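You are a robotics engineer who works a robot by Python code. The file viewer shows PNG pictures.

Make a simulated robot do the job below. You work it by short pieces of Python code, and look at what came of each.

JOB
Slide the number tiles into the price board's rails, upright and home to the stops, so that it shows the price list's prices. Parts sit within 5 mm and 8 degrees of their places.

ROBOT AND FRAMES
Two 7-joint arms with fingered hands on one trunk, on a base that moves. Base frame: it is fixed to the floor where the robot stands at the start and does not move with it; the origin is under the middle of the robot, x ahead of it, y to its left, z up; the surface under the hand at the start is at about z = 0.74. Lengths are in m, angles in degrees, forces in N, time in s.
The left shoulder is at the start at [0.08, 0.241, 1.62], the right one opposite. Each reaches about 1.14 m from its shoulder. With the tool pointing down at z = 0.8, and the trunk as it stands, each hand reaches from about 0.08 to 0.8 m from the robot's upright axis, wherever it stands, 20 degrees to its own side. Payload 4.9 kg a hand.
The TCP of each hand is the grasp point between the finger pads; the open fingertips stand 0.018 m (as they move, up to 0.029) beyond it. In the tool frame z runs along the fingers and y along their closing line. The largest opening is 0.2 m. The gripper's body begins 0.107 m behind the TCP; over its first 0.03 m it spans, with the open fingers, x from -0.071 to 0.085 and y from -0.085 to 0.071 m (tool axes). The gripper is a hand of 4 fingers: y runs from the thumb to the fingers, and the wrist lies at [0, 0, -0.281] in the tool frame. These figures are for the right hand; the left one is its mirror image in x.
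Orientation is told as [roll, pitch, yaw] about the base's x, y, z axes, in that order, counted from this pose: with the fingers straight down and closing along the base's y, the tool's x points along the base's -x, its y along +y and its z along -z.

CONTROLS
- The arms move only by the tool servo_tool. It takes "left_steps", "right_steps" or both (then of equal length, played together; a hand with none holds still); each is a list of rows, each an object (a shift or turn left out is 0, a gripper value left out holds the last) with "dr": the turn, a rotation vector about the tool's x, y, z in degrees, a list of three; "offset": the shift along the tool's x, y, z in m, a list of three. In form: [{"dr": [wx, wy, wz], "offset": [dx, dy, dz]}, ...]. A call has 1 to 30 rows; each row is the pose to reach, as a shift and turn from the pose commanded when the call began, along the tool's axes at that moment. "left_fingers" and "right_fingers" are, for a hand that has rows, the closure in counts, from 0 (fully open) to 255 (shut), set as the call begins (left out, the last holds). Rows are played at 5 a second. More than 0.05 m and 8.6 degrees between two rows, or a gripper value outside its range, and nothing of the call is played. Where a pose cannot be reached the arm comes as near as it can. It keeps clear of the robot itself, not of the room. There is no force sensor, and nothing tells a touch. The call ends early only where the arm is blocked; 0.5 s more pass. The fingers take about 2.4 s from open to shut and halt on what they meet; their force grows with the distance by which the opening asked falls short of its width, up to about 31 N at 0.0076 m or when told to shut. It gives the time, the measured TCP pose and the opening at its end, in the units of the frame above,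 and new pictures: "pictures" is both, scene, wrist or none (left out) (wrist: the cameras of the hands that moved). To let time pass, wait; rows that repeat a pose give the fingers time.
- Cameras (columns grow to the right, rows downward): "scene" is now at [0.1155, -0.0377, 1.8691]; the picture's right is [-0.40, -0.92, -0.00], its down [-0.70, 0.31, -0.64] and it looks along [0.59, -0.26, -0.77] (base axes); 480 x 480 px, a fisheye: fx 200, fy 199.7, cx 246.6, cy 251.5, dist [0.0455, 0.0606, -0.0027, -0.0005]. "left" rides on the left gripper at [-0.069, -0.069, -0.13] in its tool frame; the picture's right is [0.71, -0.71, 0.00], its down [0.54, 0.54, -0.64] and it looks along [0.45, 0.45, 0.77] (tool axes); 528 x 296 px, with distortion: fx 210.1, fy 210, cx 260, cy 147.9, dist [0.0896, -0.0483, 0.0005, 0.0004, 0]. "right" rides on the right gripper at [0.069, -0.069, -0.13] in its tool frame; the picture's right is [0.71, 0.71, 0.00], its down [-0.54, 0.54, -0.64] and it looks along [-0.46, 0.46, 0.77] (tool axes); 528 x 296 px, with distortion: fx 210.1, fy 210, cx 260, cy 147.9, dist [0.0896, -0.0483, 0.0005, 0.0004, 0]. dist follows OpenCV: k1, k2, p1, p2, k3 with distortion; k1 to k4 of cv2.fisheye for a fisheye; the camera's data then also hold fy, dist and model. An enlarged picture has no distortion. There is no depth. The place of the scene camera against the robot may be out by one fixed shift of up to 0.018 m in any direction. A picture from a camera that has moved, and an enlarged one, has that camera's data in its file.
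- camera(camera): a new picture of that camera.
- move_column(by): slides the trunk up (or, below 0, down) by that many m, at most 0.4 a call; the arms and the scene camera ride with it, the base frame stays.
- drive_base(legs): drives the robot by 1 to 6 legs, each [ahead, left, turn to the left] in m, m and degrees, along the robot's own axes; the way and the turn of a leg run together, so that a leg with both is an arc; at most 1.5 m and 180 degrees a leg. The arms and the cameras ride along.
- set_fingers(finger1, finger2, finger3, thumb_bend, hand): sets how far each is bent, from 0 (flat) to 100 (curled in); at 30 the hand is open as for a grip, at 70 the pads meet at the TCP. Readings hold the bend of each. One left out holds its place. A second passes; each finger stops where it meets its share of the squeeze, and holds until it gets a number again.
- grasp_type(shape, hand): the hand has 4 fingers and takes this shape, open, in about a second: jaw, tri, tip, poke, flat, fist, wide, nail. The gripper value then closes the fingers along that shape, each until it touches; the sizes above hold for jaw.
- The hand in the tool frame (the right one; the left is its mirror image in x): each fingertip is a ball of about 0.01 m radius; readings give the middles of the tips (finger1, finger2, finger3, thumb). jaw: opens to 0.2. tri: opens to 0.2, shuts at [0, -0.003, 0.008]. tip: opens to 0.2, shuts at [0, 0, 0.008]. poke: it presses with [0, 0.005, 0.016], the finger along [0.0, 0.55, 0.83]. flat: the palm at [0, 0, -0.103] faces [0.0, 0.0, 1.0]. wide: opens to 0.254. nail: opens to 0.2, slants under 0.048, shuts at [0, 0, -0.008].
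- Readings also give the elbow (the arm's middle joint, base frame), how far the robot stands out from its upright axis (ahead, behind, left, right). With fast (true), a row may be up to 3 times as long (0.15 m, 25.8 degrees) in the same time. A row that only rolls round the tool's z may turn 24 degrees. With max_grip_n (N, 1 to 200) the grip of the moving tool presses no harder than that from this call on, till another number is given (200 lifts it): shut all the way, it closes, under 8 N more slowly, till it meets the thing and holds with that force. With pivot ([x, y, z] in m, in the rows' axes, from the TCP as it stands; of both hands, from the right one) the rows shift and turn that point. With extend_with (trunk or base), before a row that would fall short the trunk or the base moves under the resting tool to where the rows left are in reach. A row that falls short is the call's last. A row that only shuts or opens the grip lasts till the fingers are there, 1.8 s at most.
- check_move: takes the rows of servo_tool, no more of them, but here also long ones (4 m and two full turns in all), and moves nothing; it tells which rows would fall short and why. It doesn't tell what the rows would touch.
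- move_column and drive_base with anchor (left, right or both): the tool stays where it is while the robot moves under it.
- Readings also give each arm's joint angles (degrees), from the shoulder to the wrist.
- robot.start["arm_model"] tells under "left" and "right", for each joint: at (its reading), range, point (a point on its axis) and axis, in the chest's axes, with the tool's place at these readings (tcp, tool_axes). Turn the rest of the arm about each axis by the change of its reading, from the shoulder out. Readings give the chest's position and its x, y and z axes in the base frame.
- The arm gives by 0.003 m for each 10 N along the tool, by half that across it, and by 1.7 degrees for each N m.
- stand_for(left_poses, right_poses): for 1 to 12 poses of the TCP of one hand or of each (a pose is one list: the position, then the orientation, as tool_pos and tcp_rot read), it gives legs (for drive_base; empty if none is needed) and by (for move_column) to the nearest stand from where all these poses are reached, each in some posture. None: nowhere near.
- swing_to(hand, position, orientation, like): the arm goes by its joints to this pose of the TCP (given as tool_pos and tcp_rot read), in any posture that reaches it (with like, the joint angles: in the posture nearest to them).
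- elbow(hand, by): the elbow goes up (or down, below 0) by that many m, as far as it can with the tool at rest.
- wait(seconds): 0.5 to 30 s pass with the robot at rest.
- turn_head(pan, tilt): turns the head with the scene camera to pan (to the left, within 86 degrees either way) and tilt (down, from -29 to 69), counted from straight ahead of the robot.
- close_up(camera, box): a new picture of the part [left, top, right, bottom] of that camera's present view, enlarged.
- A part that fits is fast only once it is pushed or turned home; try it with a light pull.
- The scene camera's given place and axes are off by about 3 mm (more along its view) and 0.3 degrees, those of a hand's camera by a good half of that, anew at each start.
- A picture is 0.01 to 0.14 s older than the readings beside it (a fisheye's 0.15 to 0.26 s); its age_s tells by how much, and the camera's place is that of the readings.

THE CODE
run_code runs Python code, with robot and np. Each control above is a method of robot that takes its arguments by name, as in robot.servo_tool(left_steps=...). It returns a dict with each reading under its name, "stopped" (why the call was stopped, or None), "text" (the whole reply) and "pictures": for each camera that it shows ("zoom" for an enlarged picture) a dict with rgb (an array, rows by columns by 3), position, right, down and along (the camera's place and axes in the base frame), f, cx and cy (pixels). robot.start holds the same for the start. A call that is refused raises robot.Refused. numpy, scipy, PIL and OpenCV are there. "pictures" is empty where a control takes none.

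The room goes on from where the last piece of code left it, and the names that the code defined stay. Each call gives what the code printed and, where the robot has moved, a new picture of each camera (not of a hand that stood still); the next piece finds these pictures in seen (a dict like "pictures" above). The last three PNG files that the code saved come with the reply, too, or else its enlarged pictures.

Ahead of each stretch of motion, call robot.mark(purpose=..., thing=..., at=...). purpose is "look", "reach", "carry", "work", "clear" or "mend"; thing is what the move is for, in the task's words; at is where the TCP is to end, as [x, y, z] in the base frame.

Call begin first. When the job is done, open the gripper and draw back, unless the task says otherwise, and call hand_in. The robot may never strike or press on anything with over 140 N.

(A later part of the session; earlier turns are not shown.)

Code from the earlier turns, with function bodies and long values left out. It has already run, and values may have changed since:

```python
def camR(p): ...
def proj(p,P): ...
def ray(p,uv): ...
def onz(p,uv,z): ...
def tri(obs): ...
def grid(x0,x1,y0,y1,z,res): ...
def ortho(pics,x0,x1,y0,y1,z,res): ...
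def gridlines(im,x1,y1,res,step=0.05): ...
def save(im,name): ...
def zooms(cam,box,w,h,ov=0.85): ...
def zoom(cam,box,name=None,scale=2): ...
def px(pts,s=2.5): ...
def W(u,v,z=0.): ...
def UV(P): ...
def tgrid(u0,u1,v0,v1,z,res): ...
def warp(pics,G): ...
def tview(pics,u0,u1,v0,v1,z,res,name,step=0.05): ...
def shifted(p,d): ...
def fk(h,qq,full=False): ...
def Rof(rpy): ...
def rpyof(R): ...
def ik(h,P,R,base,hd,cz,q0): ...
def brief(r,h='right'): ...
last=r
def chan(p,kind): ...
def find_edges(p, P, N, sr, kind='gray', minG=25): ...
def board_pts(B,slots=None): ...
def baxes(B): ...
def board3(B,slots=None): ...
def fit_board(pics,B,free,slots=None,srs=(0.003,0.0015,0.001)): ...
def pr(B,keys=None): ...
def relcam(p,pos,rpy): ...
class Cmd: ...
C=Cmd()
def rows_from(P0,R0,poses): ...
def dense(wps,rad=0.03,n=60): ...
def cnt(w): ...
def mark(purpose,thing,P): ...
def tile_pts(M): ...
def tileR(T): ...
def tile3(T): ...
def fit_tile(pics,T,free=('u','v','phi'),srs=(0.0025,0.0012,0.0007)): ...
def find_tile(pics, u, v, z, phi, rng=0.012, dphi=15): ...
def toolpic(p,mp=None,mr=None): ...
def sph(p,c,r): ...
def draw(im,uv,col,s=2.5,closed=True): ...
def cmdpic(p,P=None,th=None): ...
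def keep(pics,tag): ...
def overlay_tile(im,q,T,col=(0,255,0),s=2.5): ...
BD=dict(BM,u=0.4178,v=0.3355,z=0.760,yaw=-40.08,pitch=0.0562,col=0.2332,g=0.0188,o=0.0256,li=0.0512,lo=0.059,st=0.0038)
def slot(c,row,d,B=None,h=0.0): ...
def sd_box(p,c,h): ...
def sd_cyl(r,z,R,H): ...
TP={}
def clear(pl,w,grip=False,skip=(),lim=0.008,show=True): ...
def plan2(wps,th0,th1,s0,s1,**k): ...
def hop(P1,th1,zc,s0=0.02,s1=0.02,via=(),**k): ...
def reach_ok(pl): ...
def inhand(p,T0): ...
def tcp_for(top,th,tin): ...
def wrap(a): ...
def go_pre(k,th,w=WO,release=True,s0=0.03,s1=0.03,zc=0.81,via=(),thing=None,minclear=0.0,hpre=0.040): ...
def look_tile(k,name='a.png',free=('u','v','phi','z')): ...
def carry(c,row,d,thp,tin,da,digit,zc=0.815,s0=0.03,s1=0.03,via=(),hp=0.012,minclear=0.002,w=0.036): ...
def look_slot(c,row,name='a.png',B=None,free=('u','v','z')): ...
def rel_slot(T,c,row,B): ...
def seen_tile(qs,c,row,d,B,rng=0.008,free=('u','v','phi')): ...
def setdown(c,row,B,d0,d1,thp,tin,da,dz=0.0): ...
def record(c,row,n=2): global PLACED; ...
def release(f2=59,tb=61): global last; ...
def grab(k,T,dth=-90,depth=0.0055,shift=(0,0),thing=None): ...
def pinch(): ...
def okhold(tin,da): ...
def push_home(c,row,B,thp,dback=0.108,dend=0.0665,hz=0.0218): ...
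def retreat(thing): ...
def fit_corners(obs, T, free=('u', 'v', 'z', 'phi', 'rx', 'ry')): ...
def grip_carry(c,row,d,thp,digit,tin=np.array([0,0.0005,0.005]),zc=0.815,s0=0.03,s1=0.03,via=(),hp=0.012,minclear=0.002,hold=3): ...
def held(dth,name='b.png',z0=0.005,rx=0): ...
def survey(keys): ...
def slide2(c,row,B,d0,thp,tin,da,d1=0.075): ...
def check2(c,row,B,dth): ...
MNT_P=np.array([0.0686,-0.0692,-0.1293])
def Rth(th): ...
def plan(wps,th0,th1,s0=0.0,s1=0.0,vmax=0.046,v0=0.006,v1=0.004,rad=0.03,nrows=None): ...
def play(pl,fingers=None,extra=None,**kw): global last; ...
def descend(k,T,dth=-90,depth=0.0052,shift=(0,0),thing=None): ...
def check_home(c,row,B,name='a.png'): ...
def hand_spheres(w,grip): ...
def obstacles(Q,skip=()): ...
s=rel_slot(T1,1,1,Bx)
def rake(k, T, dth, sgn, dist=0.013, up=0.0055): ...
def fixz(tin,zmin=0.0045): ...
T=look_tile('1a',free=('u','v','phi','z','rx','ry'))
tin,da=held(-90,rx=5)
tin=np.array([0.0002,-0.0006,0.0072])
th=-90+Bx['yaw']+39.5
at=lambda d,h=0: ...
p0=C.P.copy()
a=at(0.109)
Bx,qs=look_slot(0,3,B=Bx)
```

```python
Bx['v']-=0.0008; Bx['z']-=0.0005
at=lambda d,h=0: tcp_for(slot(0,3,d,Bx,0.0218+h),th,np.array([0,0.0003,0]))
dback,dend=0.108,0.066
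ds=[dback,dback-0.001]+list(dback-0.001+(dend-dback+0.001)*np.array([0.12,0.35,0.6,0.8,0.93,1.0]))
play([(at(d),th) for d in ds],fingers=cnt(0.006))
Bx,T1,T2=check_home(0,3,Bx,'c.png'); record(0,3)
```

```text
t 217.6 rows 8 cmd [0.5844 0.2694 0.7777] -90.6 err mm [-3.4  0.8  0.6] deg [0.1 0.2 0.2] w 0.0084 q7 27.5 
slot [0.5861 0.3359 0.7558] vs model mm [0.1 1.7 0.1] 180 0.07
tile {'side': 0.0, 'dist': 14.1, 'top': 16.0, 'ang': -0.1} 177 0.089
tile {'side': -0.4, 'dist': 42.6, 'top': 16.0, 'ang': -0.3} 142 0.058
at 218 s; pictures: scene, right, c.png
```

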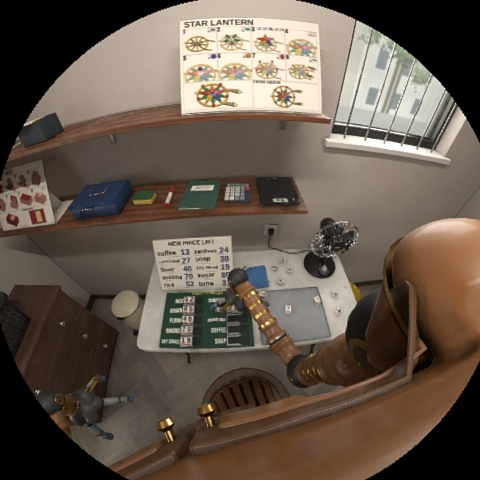

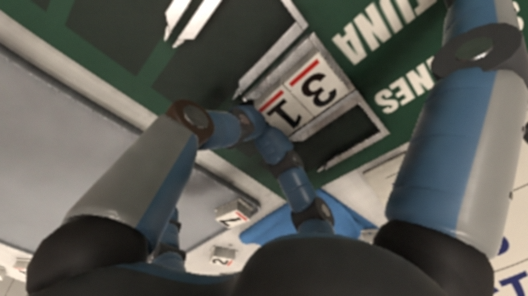

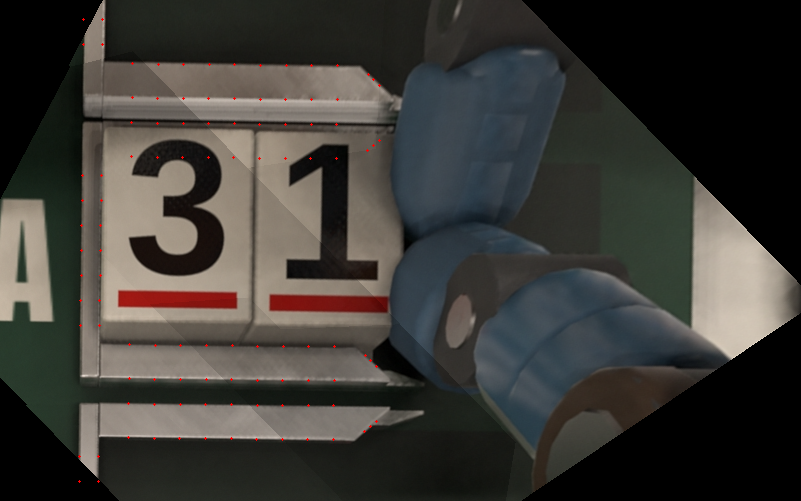

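```python
print(last['right_bend'],last['right_fingertips'])
BD.update(v=0.3368,col=0.2322)
retreat('tuna tiles')
go_pre('2a',-99.3,w=0.047,release=False,s0=0.01,s1=0.02)
T=look_tile('2a'); survey(['3b','2c'])
```

```text
[14.0, 72.0, 13.0, 69.0] [[0.1334, 0.0, -0.0037], [0.0004, 0.0071, 0.0041], [-0.1342, 0.0, -0.004], [-0.0001, -0.0079, 0.0052]]
t 218.6 rows 3 cmd [0.5842 0.2454 0.8017] -90.6 err mm [-2.1  0.2 -0.2] deg [0.1 0.2 0.3] w 0.0059 q7 24.5 
rows 10 clear 0.0242
t 221.0 rows 10 cmd [0.5623 0.0164 0.798 ] -99.3 err mm [-3.  -0.6  0.7] deg [ 0.1  0.2 -0.1] w 0.0484 q7 4.5 
[0.0, 61.0, 0.0, 60.0] [[0.1454, 0.0006, -0.0133], [0.0, 0.0329, 0.0083], [-0.1454, -0.0002, -0.0123], [-0.0006, -0.0332, 0.0076]]
2a fixed z {'u': 0.5617, 'v': 0.0165, 'z': 0.758, 'phi': 170.8014} 57 0.189 | free {'u': 0.5626, 'v': 0.0154, 'z': 0.7558, 'phi': 170.3279} 57 0.166
3b {'u': 0.5971, 'v': -0.1567, 'z': 0.758, 'phi': 16.6479} 60 0.098
2c {'u': 0.7385, 'v': 0.0193, 'z': 0.7562, 'phi': -149.9852} 19 0.32
at 221 s; pictures: scene, right, a.png
```

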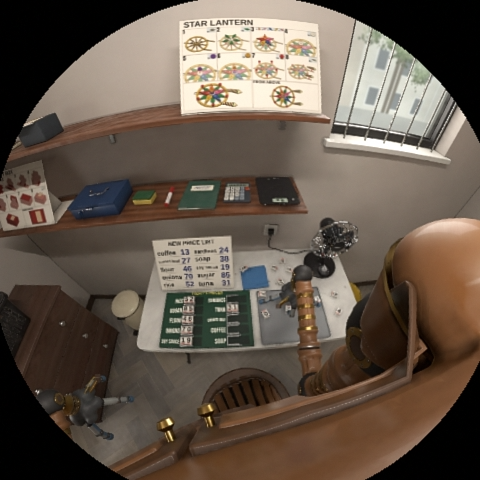

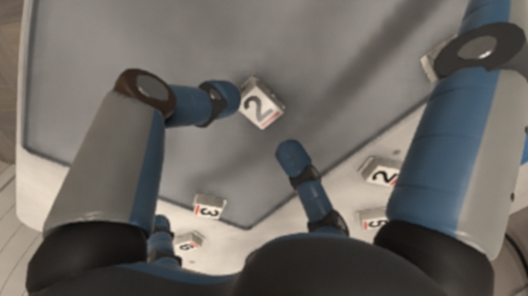

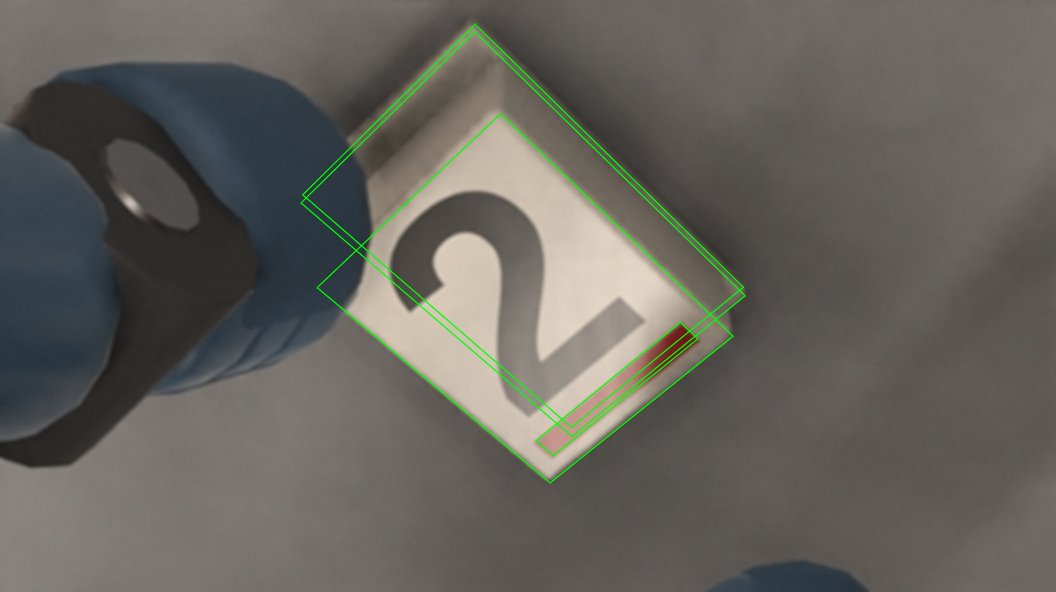

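```python
T.update(u=0.5618,v=0.0164,z=0.7578,phi=170.6)
descend('2a',T,dth=90)
grip_carry(0,2,0.083,90,'2',s0=0.025,s1=0.02,hold=2,zc=0.812)
Bx,qs=look_slot(0,2); tin,da=held(90); okhold(tin,da)
Q=UV(C.P+np.array(last['right_fingertips'])@C.R.T); print(Q.round(4),TP['0a'])
```

```text
t 222.3 rows 4 cmd [0.5615 0.0164 0.763 ] -99.4 err mm [-2.3 -0.4  0.7] deg [ 0.   0.3 -0. ] w 0.0484 q7 4.5 
rows 29 clear 0.0132
t 229.0 rows 29 cmd [0.5295 0.2527 0.7887] 89.4 err mm [-1.4  1.1  0.4] deg [ 0.   0.5 -0.1] w 0.0364 q7 -146.9 
[25.0, 65.0, 26.0, 63.0] [[0.118, -0.0001, 0.0056], [-0.0005, 0.0252, 0.0063], [-0.1153, 0.0001, 0.0067], [0.0001, -0.0264, 0.0064]]
slot [0.5306 0.3359 0.7546] vs model mm [ 0.8  0.2 -1.1] 168 0.071
in hand [ 0.0001 -0.0003  0.004 ] tips mid -0.0006 turn -1.24 50 0.126 tilt -0.4 1.0
[[0.5284 0.1347 0.7831]
 [0.5043 0.2534 0.7824]
 [0.5305 0.368  0.782 ]
 [0.5559 0.2523 0.7823]] {'u': np.float64(0.5429864319778701), 'v': np.float64(0.1392099734159551), 'phi': np.float64(-159.61647925954827), 'z': 0.758}
at 229 s; pictures: scene, right, a.png, b.png
```

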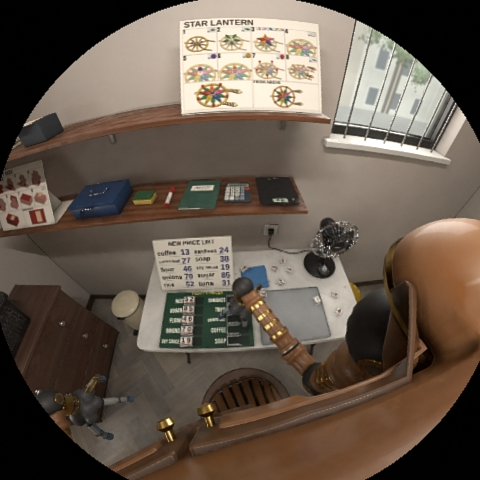

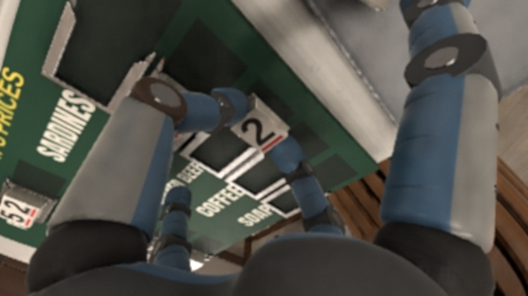

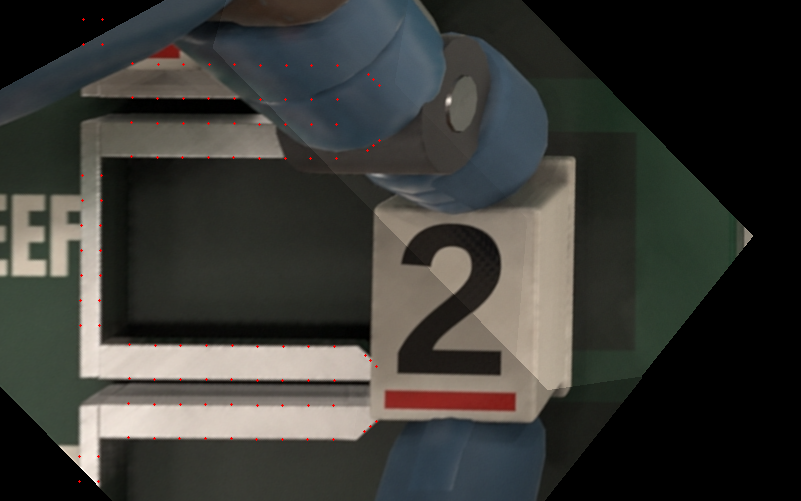

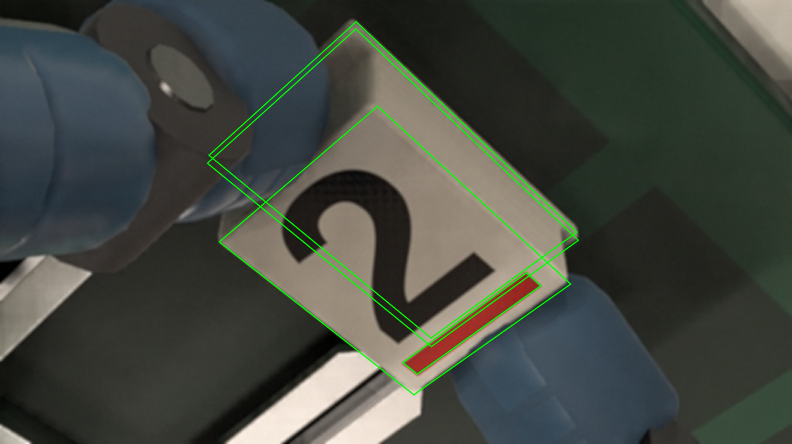

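```python
Bx['z']+=0.0004
r=setdown(0,2,Bx,0.080,0.075,90+0.7j,fixz(tin),-1.0,dz=0.0012); record(0,2,1)
go_pre('7a',-10.4,w=0.046,s0=0.02,s1=0.02)
C.th=complex(C.th).real
T=look_tile('7a'); survey(['2c','1c'])
```

```text
t 230.1 rows 4 cmd [0.5297 0.2609 0.7767] (90.4+0.7j) err mm [-1.2 -0.3 -0.3] deg [-0.1 -0.  -0.1] w 0.0364 q7 -146.7 
rows 17 clear 0.013
t 234.7 rows 17 cmd [0.6622 0.1415 0.798 ] -10.4 err mm [-3.1 -0.3 -0.3] deg [0.2 0.3 0. ] w 0.0461 q7 -71.3 
[0.0, 61.0, 0.0, 61.0] [[0.1462, -0.0011, -0.0132], [-0.0001, 0.0313, 0.0076], [-0.1458, -0.0003, -0.0131], [0.0004, -0.0336, 0.008]]
7a fixed z {'u': 0.6635, 'v': 0.141, 'z': 0.758, 'phi': -100.6606} 56 0.144 | free {'u': 0.6626, 'v': 0.1406, 'z': 0.7599, 'phi': -100.6641} 56 0.102
2c {'u': 0.738, 'v': 0.0156, 'z': 0.7562, 'phi': -160.8385} 11 0.301
1c {'u': 0.8445, 'v': 0.0475, 'z': 0.7562, 'phi': 68.8786} 0 9
at 235 s; pictures: scene, right, a.png
```

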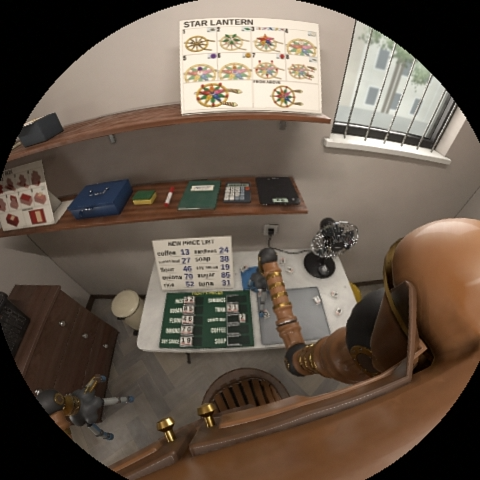

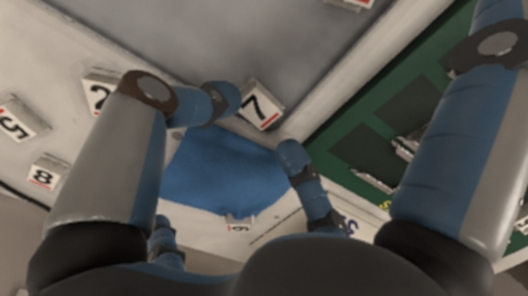

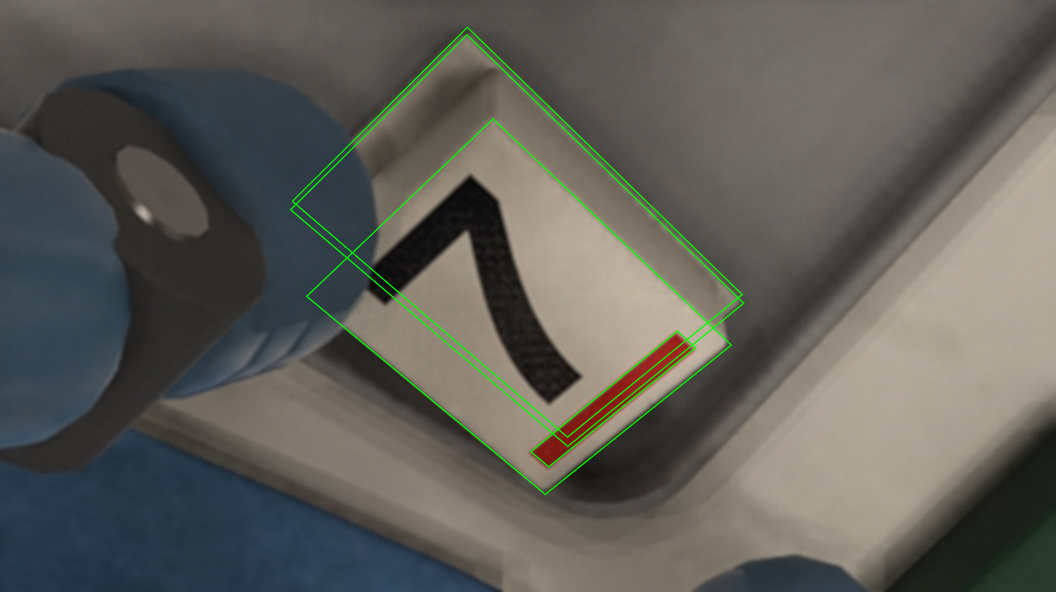

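```python
T.update(u=0.6632,v=0.1409,z=0.7585,phi=-100.66)
rake('7a',T,90,+1)
T=look_tile('7a','c.png'); t=C.R.T@(W(T['u'],T['v'],T['z'])-C.P); a=wrap(T['phi']+90-C.th); print('tool',t.round(4),a)
if abs(t[0])<0.003 and 0.002<t[1]<0.008 and abs(a)<5:
    TP.pop('7a')
    grip_carry(0,2,0.111,90,'7',s0=0.025,s1=0.02,hold=3,zc=0.812)
    Bx,qs=look_slot(0,2); T1=seen_tile(qs,0,2,0.075,Bx); tin,da=held(90); okhold(tin,da)
```

```text
(-0.0009, {'rim': (-0.0009, 'tip', 7.0)})
t 236.6 rows 8 cmd [0.6604 0.126  0.7637] -10.7 err mm [-2.3  0.5  0.4] deg [ 0.1  0.2 -0.1] w 0.0461 q7 -72.5 
7a fixed z {'u': 0.6609, 'v': 0.1307, 'z': 0.758, 'phi': -101.1823} 60 0.104 | free {'u': 0.6604, 'v': 0.1303, 'z': 0.7587, 'phi': -100.9476} 60 0.098
tool [0.0008 0.0043 0.005 ] -0.2875753894092554
rows 19 clear 0.0132
t 241.4 rows 19 cmd [0.5292 0.2247 0.7887] 89.4 err mm [-2.4  0.9  0.3] deg [ 0.2  0.4 -0.1] w 0.0322 q7 -150.4 
[26.0, 64.0, 20.0, 63.0] [[0.1159, 0.0006, 0.0059], [-0.0003, 0.0243, 0.0085], [-0.1239, 0.0002, 0.0033], [-0.0004, -0.0259, 0.0078]]
slot [0.5309 0.336  0.7544] vs model mm [ 1.1  0.3 -1.3] 242 0.067
tile {'side': 0.9, 'dist': 75.0, 'top': 16.0, 'ang': 1.1} 229 0.206
in hand [ 0.0006 -0.0004  0.005 ] tips mid -0.0008 turn -0.74 47 0.075 tilt -0.1 -0.0
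at 241 s; pictures: scene, right, c.png, a.png, b.png
```

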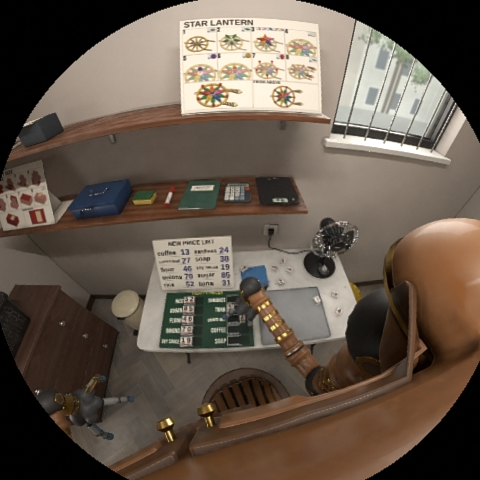

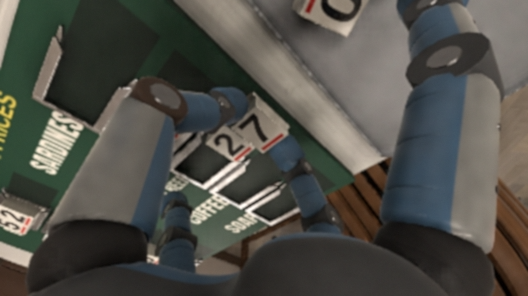

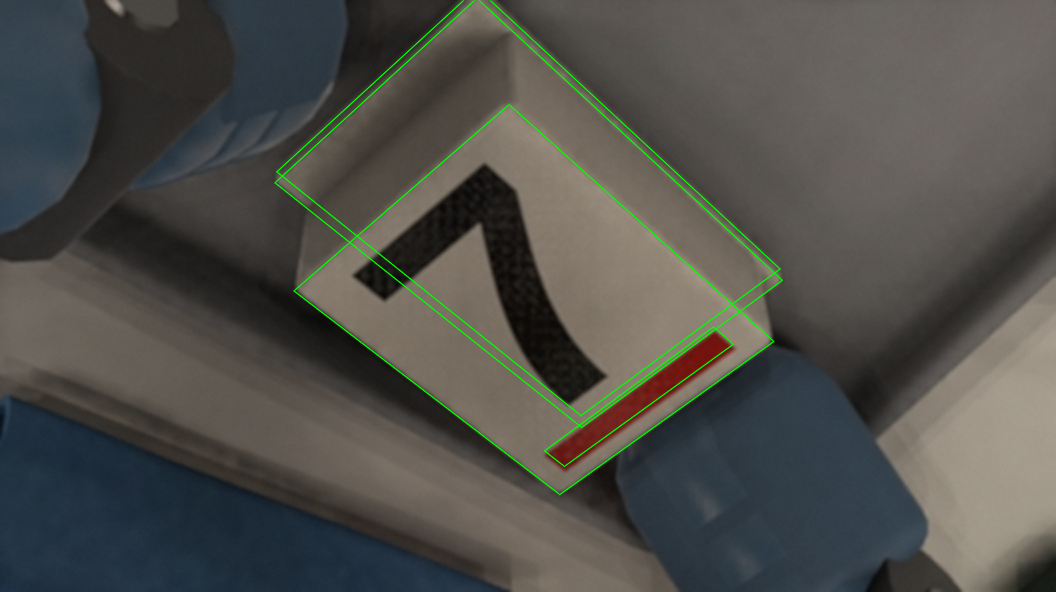

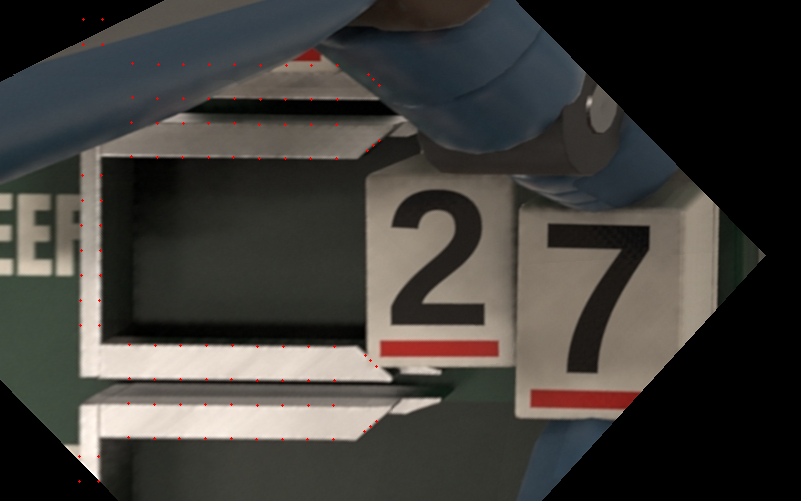

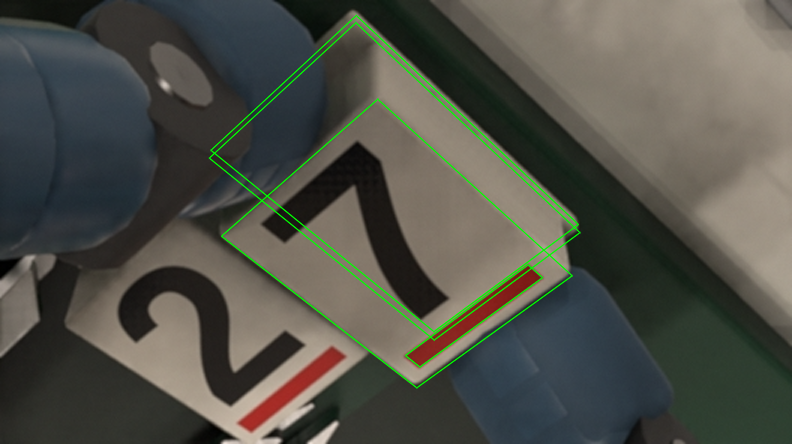

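```python
Bx['z']+=0.0005
t2=tin+[0,0,0.0012]
slide2(0,2,Bx,0.1075,90+0.9j,t2,da,d1=0.0755)
Rkeep=C.R.copy(); thk=C.th; C.th=complex(thk).real
try: Bx=check2(0,2,Bx,90)
finally: C.th=thk; C.R=Rkeep
push_home(0,2,Bx,90,dback=0.109,dend=0.0658)
Bx,T1,T2=check_home(0,2,Bx,'c.png'); record(0,2); print(last['right_bend'])
```

```text
t 243.1 rows 7 cmd [0.5297 0.2611 0.777 ] (90.2+0.9j) err mm [-2.2  2.   0.5] deg [0.1 0.2 0. ] w 0.0322 q7 -147.1 
slot [0.5311 0.3355 0.7546] vs model mm [ 1.3 -0.1 -1.1] 142 0.054
tile {'side': -0.6, 'dist': 47.4, 'top': 16.0, 'ang': -0.8} 106 0.15
in hand [ 0.0013 -0.0008  0.0043] tips mid -0.0008 turn -0.81 57 0.095 tilt -0.2 -1.1
held {'side': 0.2, 'dist': 75.7, 'top': 18.1, 'ang': -0.1}
t 245.1 rows 4 cmd [0.5303 0.2265 0.7764] 89.4 err mm [-1.7  1.1  0.2] deg [0.  0.  0.3] w 0.0471 q7 -150.5 
t 249.3 rows 8 cmd [0.5308 0.2697 0.7764] 89.4 err mm [-2.3  2.   0.1] deg [0.  0.  0.3] w 0.0082 q7 -146.2 
slot [0.5313 0.3338 0.7558] vs model mm [ 1.5 -1.8  0.1] 49 0.112
tile {'side': -1.2, 'dist': 14.1, 'top': 16.0, 'ang': -0.4} 113 0.085
tile {'side': -1.0, 'dist': 42.8, 'top': 16.0, 'ang': -0.4} 94 0.117
[0.0, 69.0, 0.0, 68.0]
at 249 s; pictures: scene, right, a.png, b.png, c.png
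```

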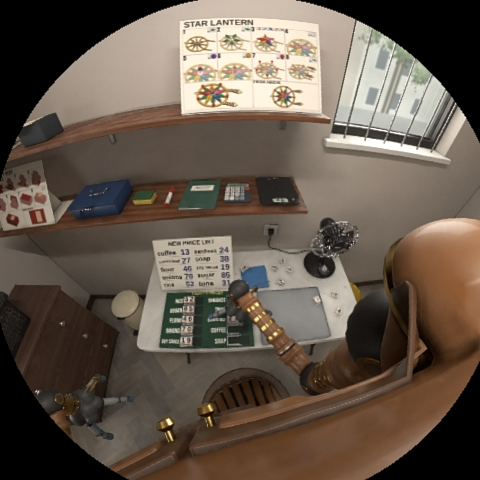

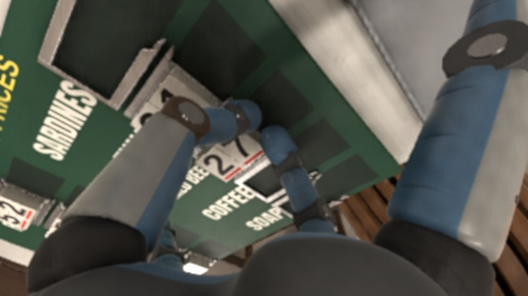

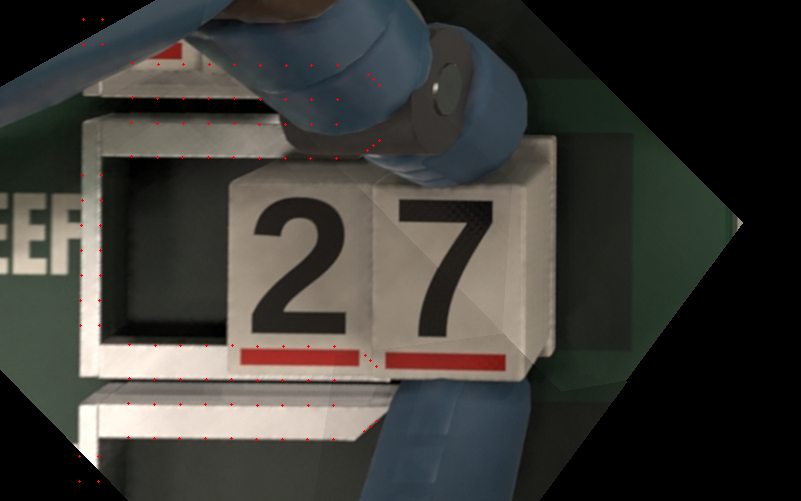

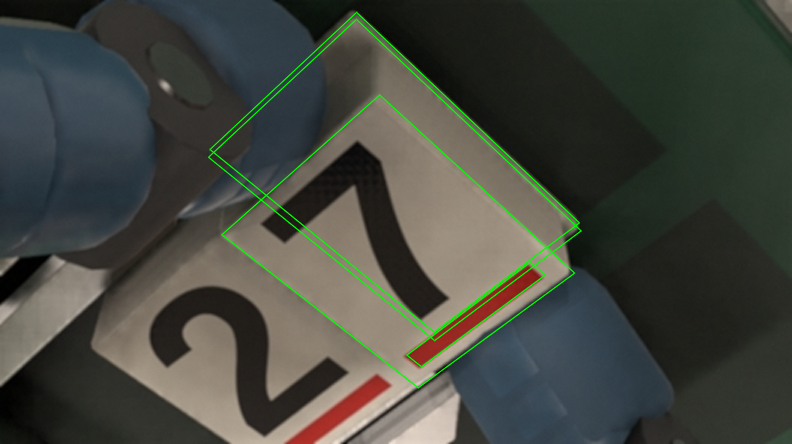

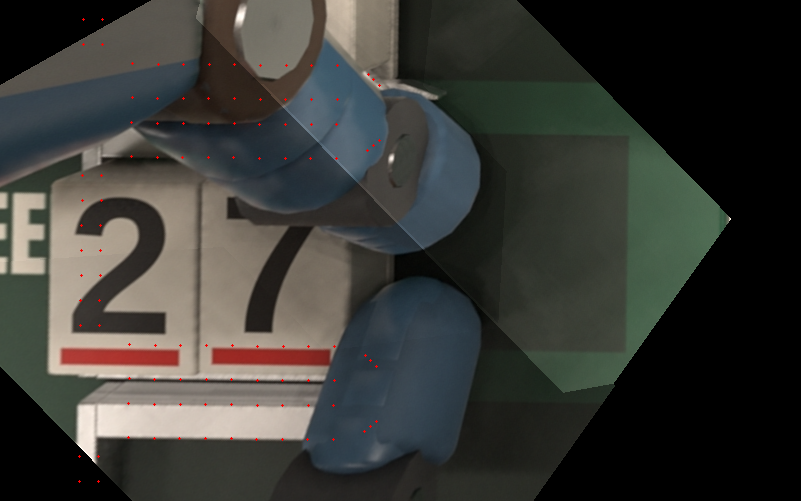

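```python
retreat('corned beef tiles')
go_pre('1c',-33.1,w=0.047,release=False,s0=0.03,s1=0.08,via=[(0.60,0.10,0.81)],minclear=0.005)
T=look_tile('1c'); survey(['8a'])
```

```text
t 250.4 rows 3 cmd [0.5305 0.2457 0.8004] 89.4 err mm [-2.2  0.7 -0. ] deg [ 0.1 -0.1  0.3] w 0.0062 q7 -148.6 
rows 21 clear 0.0242
t 255.1 rows 21 cmd [0.8345 0.0485 0.7962] -33.1 err mm [-2.4  0.1 -1. ] deg [0.1 0.1 0.1] w 0.0452 q7 -67.8 
[0.0, 61.0, 0.0, 61.0] [[0.146, 0.0002, -0.0124], [0.0004, 0.0328, 0.0076], [-0.146, -0.0003, -0.0131], [-0.0002, -0.0324, 0.0078]]
1c fixed z {'u': 0.8346, 'v': 0.0479, 'z': 0.7562, 'phi': 56.2106} 42 0.061 | free {'u': 0.8351, 'v': 0.0479, 'z': 0.7553, 'phi': 56.2342} 42 0.032
8a {'u': 0.8796, 'v': -0.0117, 'z': 0.7562, 'phi': 170.0967} 48 0.089
at 255 s; pictures: scene, right, a.png
```

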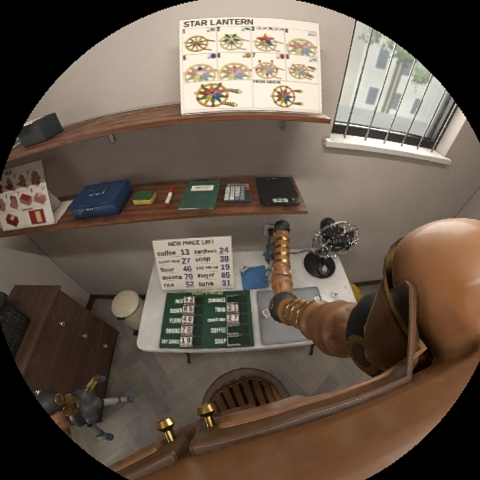

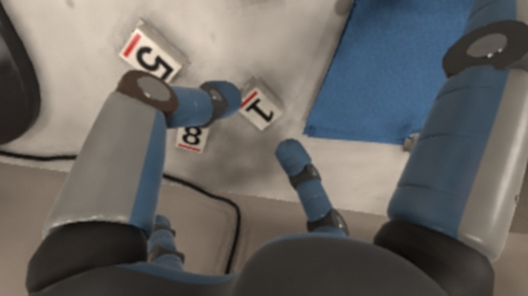

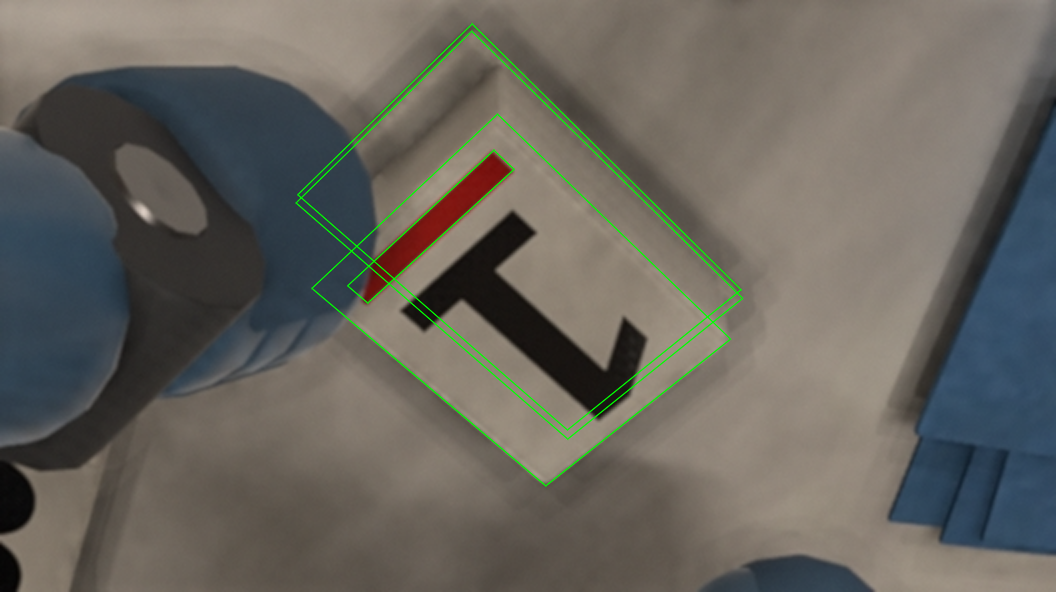

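```python
T.update(u=0.8348,v=0.0479,z=0.7559)
descend('1c',T)
grip_carry(0,1,0.082,-90,'1',s0=0.06,s1=0.04,hold=2,zc=0.812)
Bx,qs=look_slot(0,1); tin,da=held(-90); okhold(tin,da)
print(last['right_elbow'])
```

```text
t 256.2 rows 4 cmd [0.8346 0.0477 0.7611] -33.8 err mm [-2.2  0.3 -0.1] deg [-0.1  0.2  0.3] w 0.0452 q7 -67.1 
rows 17 clear 0.0132
t 260.6 rows 17 cmd [0.4723 0.2542 0.7887] -90.6 err mm [-2.7  1.4  1.3] deg [-0.2  0.2  0.3] w 0.034 q7 38.6 
[26.0, 64.0, 26.0, 63.0] [[0.1153, 0.0005, 0.0063], [-0.0001, 0.0253, 0.0083], [-0.1159, -0.0003, 0.006], [-0.0001, -0.0253, 0.0067]]
slot [0.4746 0.3369 0.7553] vs model mm [ 1.   0.7 -0.4] 194 0.074
in hand [-0.0009  0.0008  0.006 ] tips mid 0.0 turn 0.3 53 0.141 tilt 2.5 -1.7
[0.1098, -0.0906, 1.0507]
at 261 s; pictures: scene, right, a.png, b.png
```

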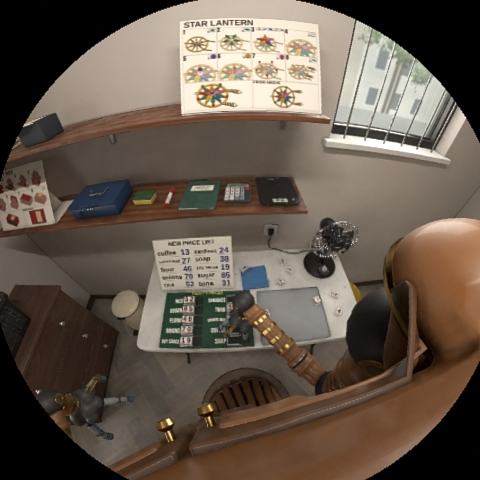

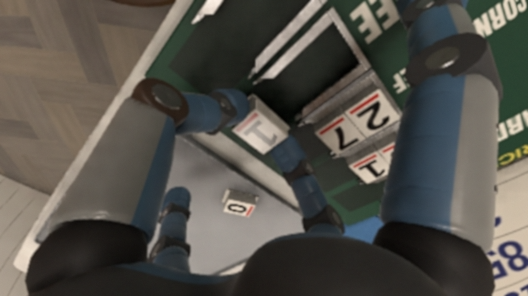

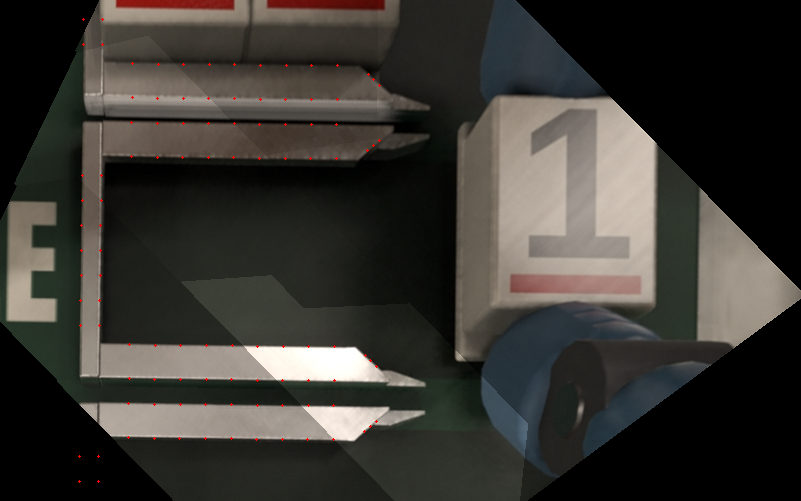

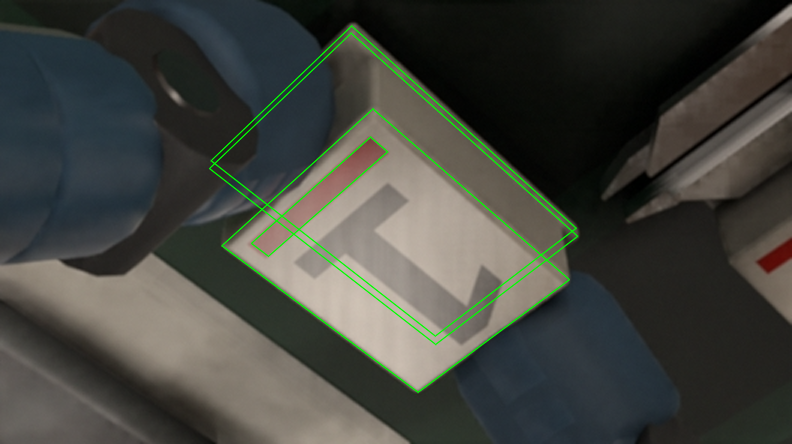

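```python
r=setdown(0,1,Bx,0.080,0.075,-90,np.array([-0.0004,0.0004,0.0052]),0); record(0,1,1)
go_pre('3c',-168.9,w=0.047,s0=0.05,s1=0.03)
T=look_tile('3c'); survey(['4b'])
```

```text
t 261.9 rows 4 cmd [0.4734 0.2623 0.7765] -90.6 err mm [-2.9  0.6  1.3] deg [-0.2  0.1  0.3] w 0.034 q7 39.1 
rows 20 clear 0.0183
t 268.1 rows 20 cmd [ 0.4612 -0.3701  0.7962] -168.9 err mm [-1.1 -1.3  0.2] deg [ 0.   0.1 -0.1] w 0.0476 q7 1.2 
[0.0, 61.0, 0.0, 60.0] [[0.1456, -0.0004, -0.0124], [-0.0001, 0.0338, 0.0083], [-0.1453, 0.0006, -0.0123], [0.0001, -0.0329, 0.0079]]
3c fixed z {'u': 0.4626, 'v': -0.3682, 'z': 0.7562, 'phi': -78.8042} 51 0.133 | free {'u': 0.4619, 'v': -0.3693, 'z': 0.7535, 'phi': -78.8411} 53 0.068
4b not in view
at 268 s; pictures: scene, right, a.png
```

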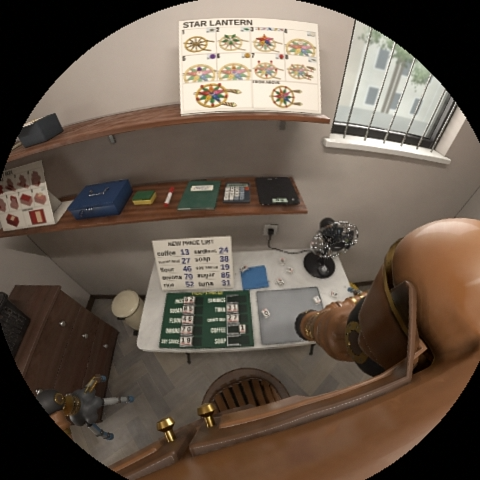

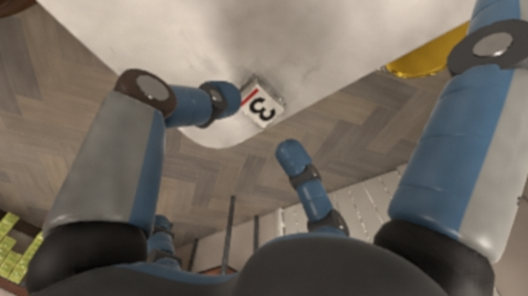

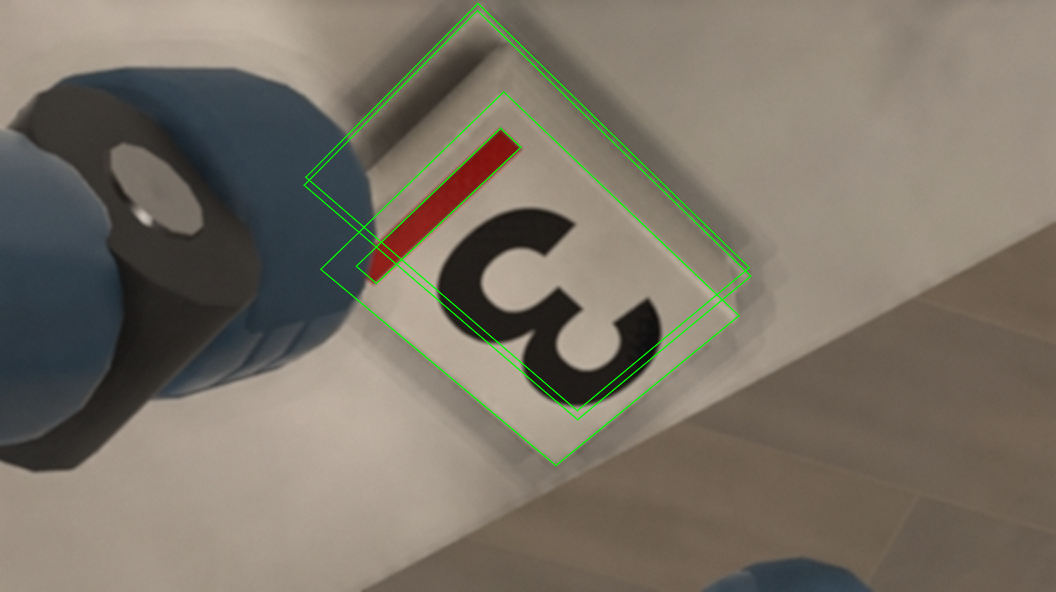

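```python
T.update(u=0.4623,v=-0.3686,z=0.7555)
descend('3c',T)
grip_carry(0,1,0.110,-90,'3',s0=0.03,s1=0.05,hold=2,zc=0.812)
Bx,qs=look_slot(0,1); T1=seen_tile(qs,0,1,0.075,Bx); tin,da=held(-90); okhold(tin,da)
def fixz(tin,zmin=0.0045,zmax=0.0056):
    z=np.clip(tin[2],zmin,zmax); d=tin-MNT_P; t=MNT_P+d*(z-MNT_P[2])/d[2]; t[:2]=0.3*tin[:2]+0.7*t[:2]; return t
s=rel_slot(T1,0,1,Bx)
if abs(s['side'])<2 and abs(s['ang'])<4 and 71<s['dist']<77.5:
    slide2(0,1,Bx,0.107,-90,fixz(tin),da)
    Bx=check2(0,1,Bx,-90)
    push_home(0,1,Bx,-90,dback=0.109,dend=0.066)
    Bx,T1,T2=check_home(0,1,Bx,'c.png'); record(0,1)
```

```text
t 269.2 rows 4 cmd [ 0.4622 -0.3683  0.7607] -168.8 err mm [-2.9 -0.3  0.6] deg [ 0.1  0.  -0.2] w 0.0476 q7 2.3 
rows 21 clear 0.0132
t 275.3 rows 21 cmd [0.472  0.2262 0.7887] -90.6 err mm [-1.5  0.1  0.7] deg [ 0.1 -0.1 -0.1] w 0.034 q7 33.6 
[22.0, 64.0, 16.0, 63.0] [[0.1219, -0.0002, 0.0047], [-0.0003, 0.0247, 0.0076], [-0.1287, 0.0003, 0.0007], [-0.0002, -0.0251, 0.007]]
slot [0.4734 0.3367 0.7556] vs model mm [-0.2  0.5 -0.1] 145 0.057
tile {'side': -0.2, 'dist': 73.7, 'top': 16.0, 'ang': 0.5} 139 0.074
in hand [-0.003   0.0032  0.013 ] tips mid -0.0002 turn -0.57 60 0.203 tilt 2.8 -2.2
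Traceback (most recent call last):
  File "code80", line 5, in <module>
    Bx,qs=look_slot(0,1); T1=seen_tile(qs,0,1,0.075,Bx); tin,da=held(-90); okhold(tin,da)
                                                                           ~~~~~~^^^^^^^^
  File "code42", line 12, in okhold
    if abs(tin[0])>0.004 or abs(tin[1])>0.003 or not 0.002<tin[2]<0.008 or abs(da)>4: raise RuntimeError('odd hold')
                                                                                      ^^^^^^^^^^^^^^^^^^^^^^^^^^^^^^
RuntimeError: odd hold
at 275 s; pictures: scene, right, a.png, b.png
```

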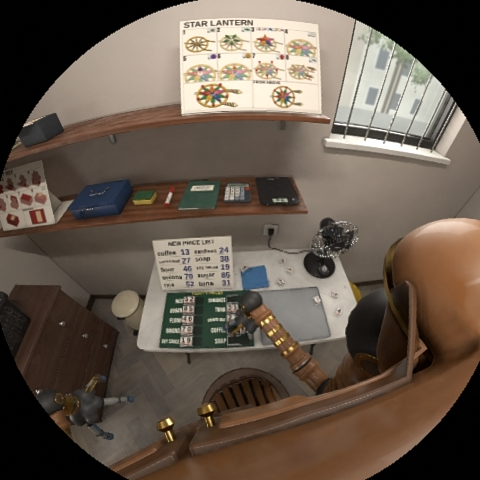

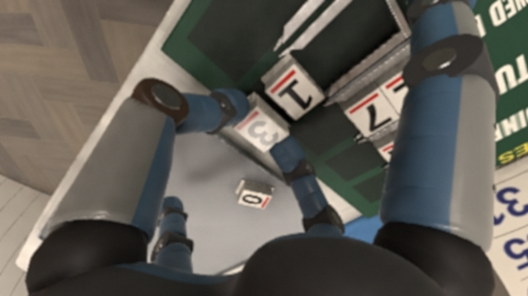

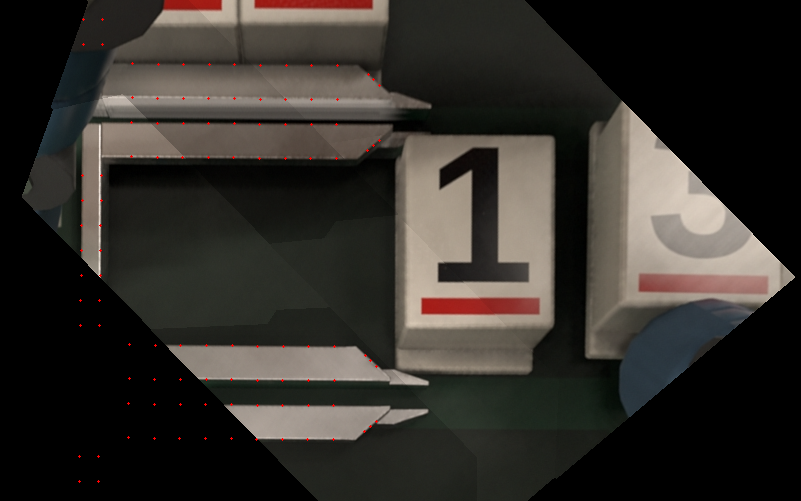

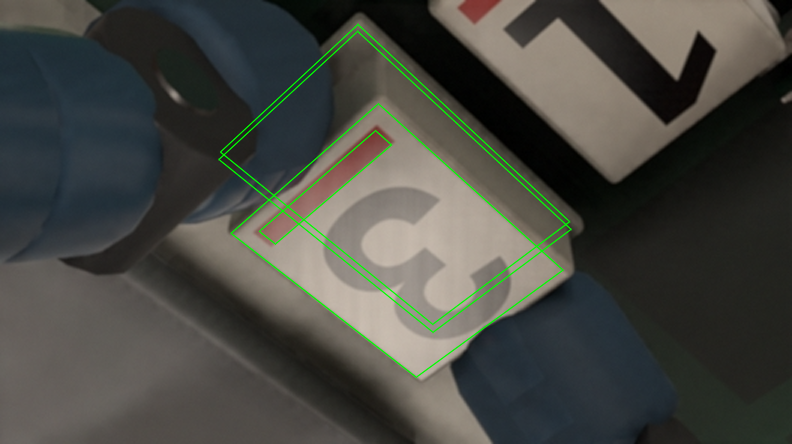

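```python
def fixy(tin):
    tips=np.array(last['right_fingertips']); y=(tips[1,1]+tips[3,1])/2+0.0003; d=tin-MNT_P; return MNT_P+d*(y-MNT_P[1])/d[1]
tin=fixy(tin); print(tin)
slide2(0,1,Bx,0.1065,-90,tin,-0.4)
Bx,qs=look_slot(0,1,B=Bx); T1=seen_tile(qs,0,1,0.047,Bx); t,a=held(-90); t=fixy(t)
cc=UV(C.P+C.R@t); h=rel_slot(dict(u=cc[0],v=cc[1],z=cc[2],phi=C.th+90+a),0,1,Bx); print('held',h)
if abs(h['side'])<2 and abs(h['dist']-75.5)<3 and abs(rel_slot(T1,0,1,Bx)['dist']-47)<3:
    push_home(0,1,Bx,-90,dback=0.109,dend=0.066)
    Bx,T1,T2=check_home(0,1,Bx,'c.png'); record(0,1)
```

```text
[6.06573398e-05 1.00000000e-04 6.89542767e-03]
t 276.9 rows 7 cmd [0.4725 0.2616 0.7785] -90.2 err mm [-1.2  0.4  0.7] deg [-0.2  0.1 -0. ] w 0.034 q7 36.7 
slot [0.4733 0.3376 0.7559] vs model mm [-0.3  1.3  0.2] 149 0.06
tile {'side': 0.3, 'dist': 46.5, 'top': 16.0, 'ang': 0.2} 173 0.118
in hand [ 0.0011 -0.0001  0.0056] tips mid -0.0002 turn -0.52 54 0.088 tilt 0.0 0.4
held {'side': 0.1, 'dist': 75.0, 'top': 16.5, 'ang': -0.1}
t 279.0 rows 4 cmd [0.4718 0.2286 0.7777] -90.6 err mm [-2.6 -0.5 -0.2] deg [ 0.1  0.1 -0.1] w 0.0467 q7 34.4 
t 282.1 rows 8 cmd [0.4723 0.2716 0.7777] -90.6 err mm [-2.  -0.5  0.6] deg [-0.   0.1 -0.1] w 0.0054 q7 38.7 
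slot [0.4734 0.3375 0.7562] vs model mm [-0.2  1.3  0.5] 143 0.052
tile {'side': 0.5, 'dist': 14.1, 'top': 16.0, 'ang': 0.8} 175 0.094
tile {'side': 0.2, 'dist': 42.6, 'top': 16.0, 'ang': 0.2} 162 0.098
at 282 s; pictures: scene, right, a.png, b.png, c.png
```

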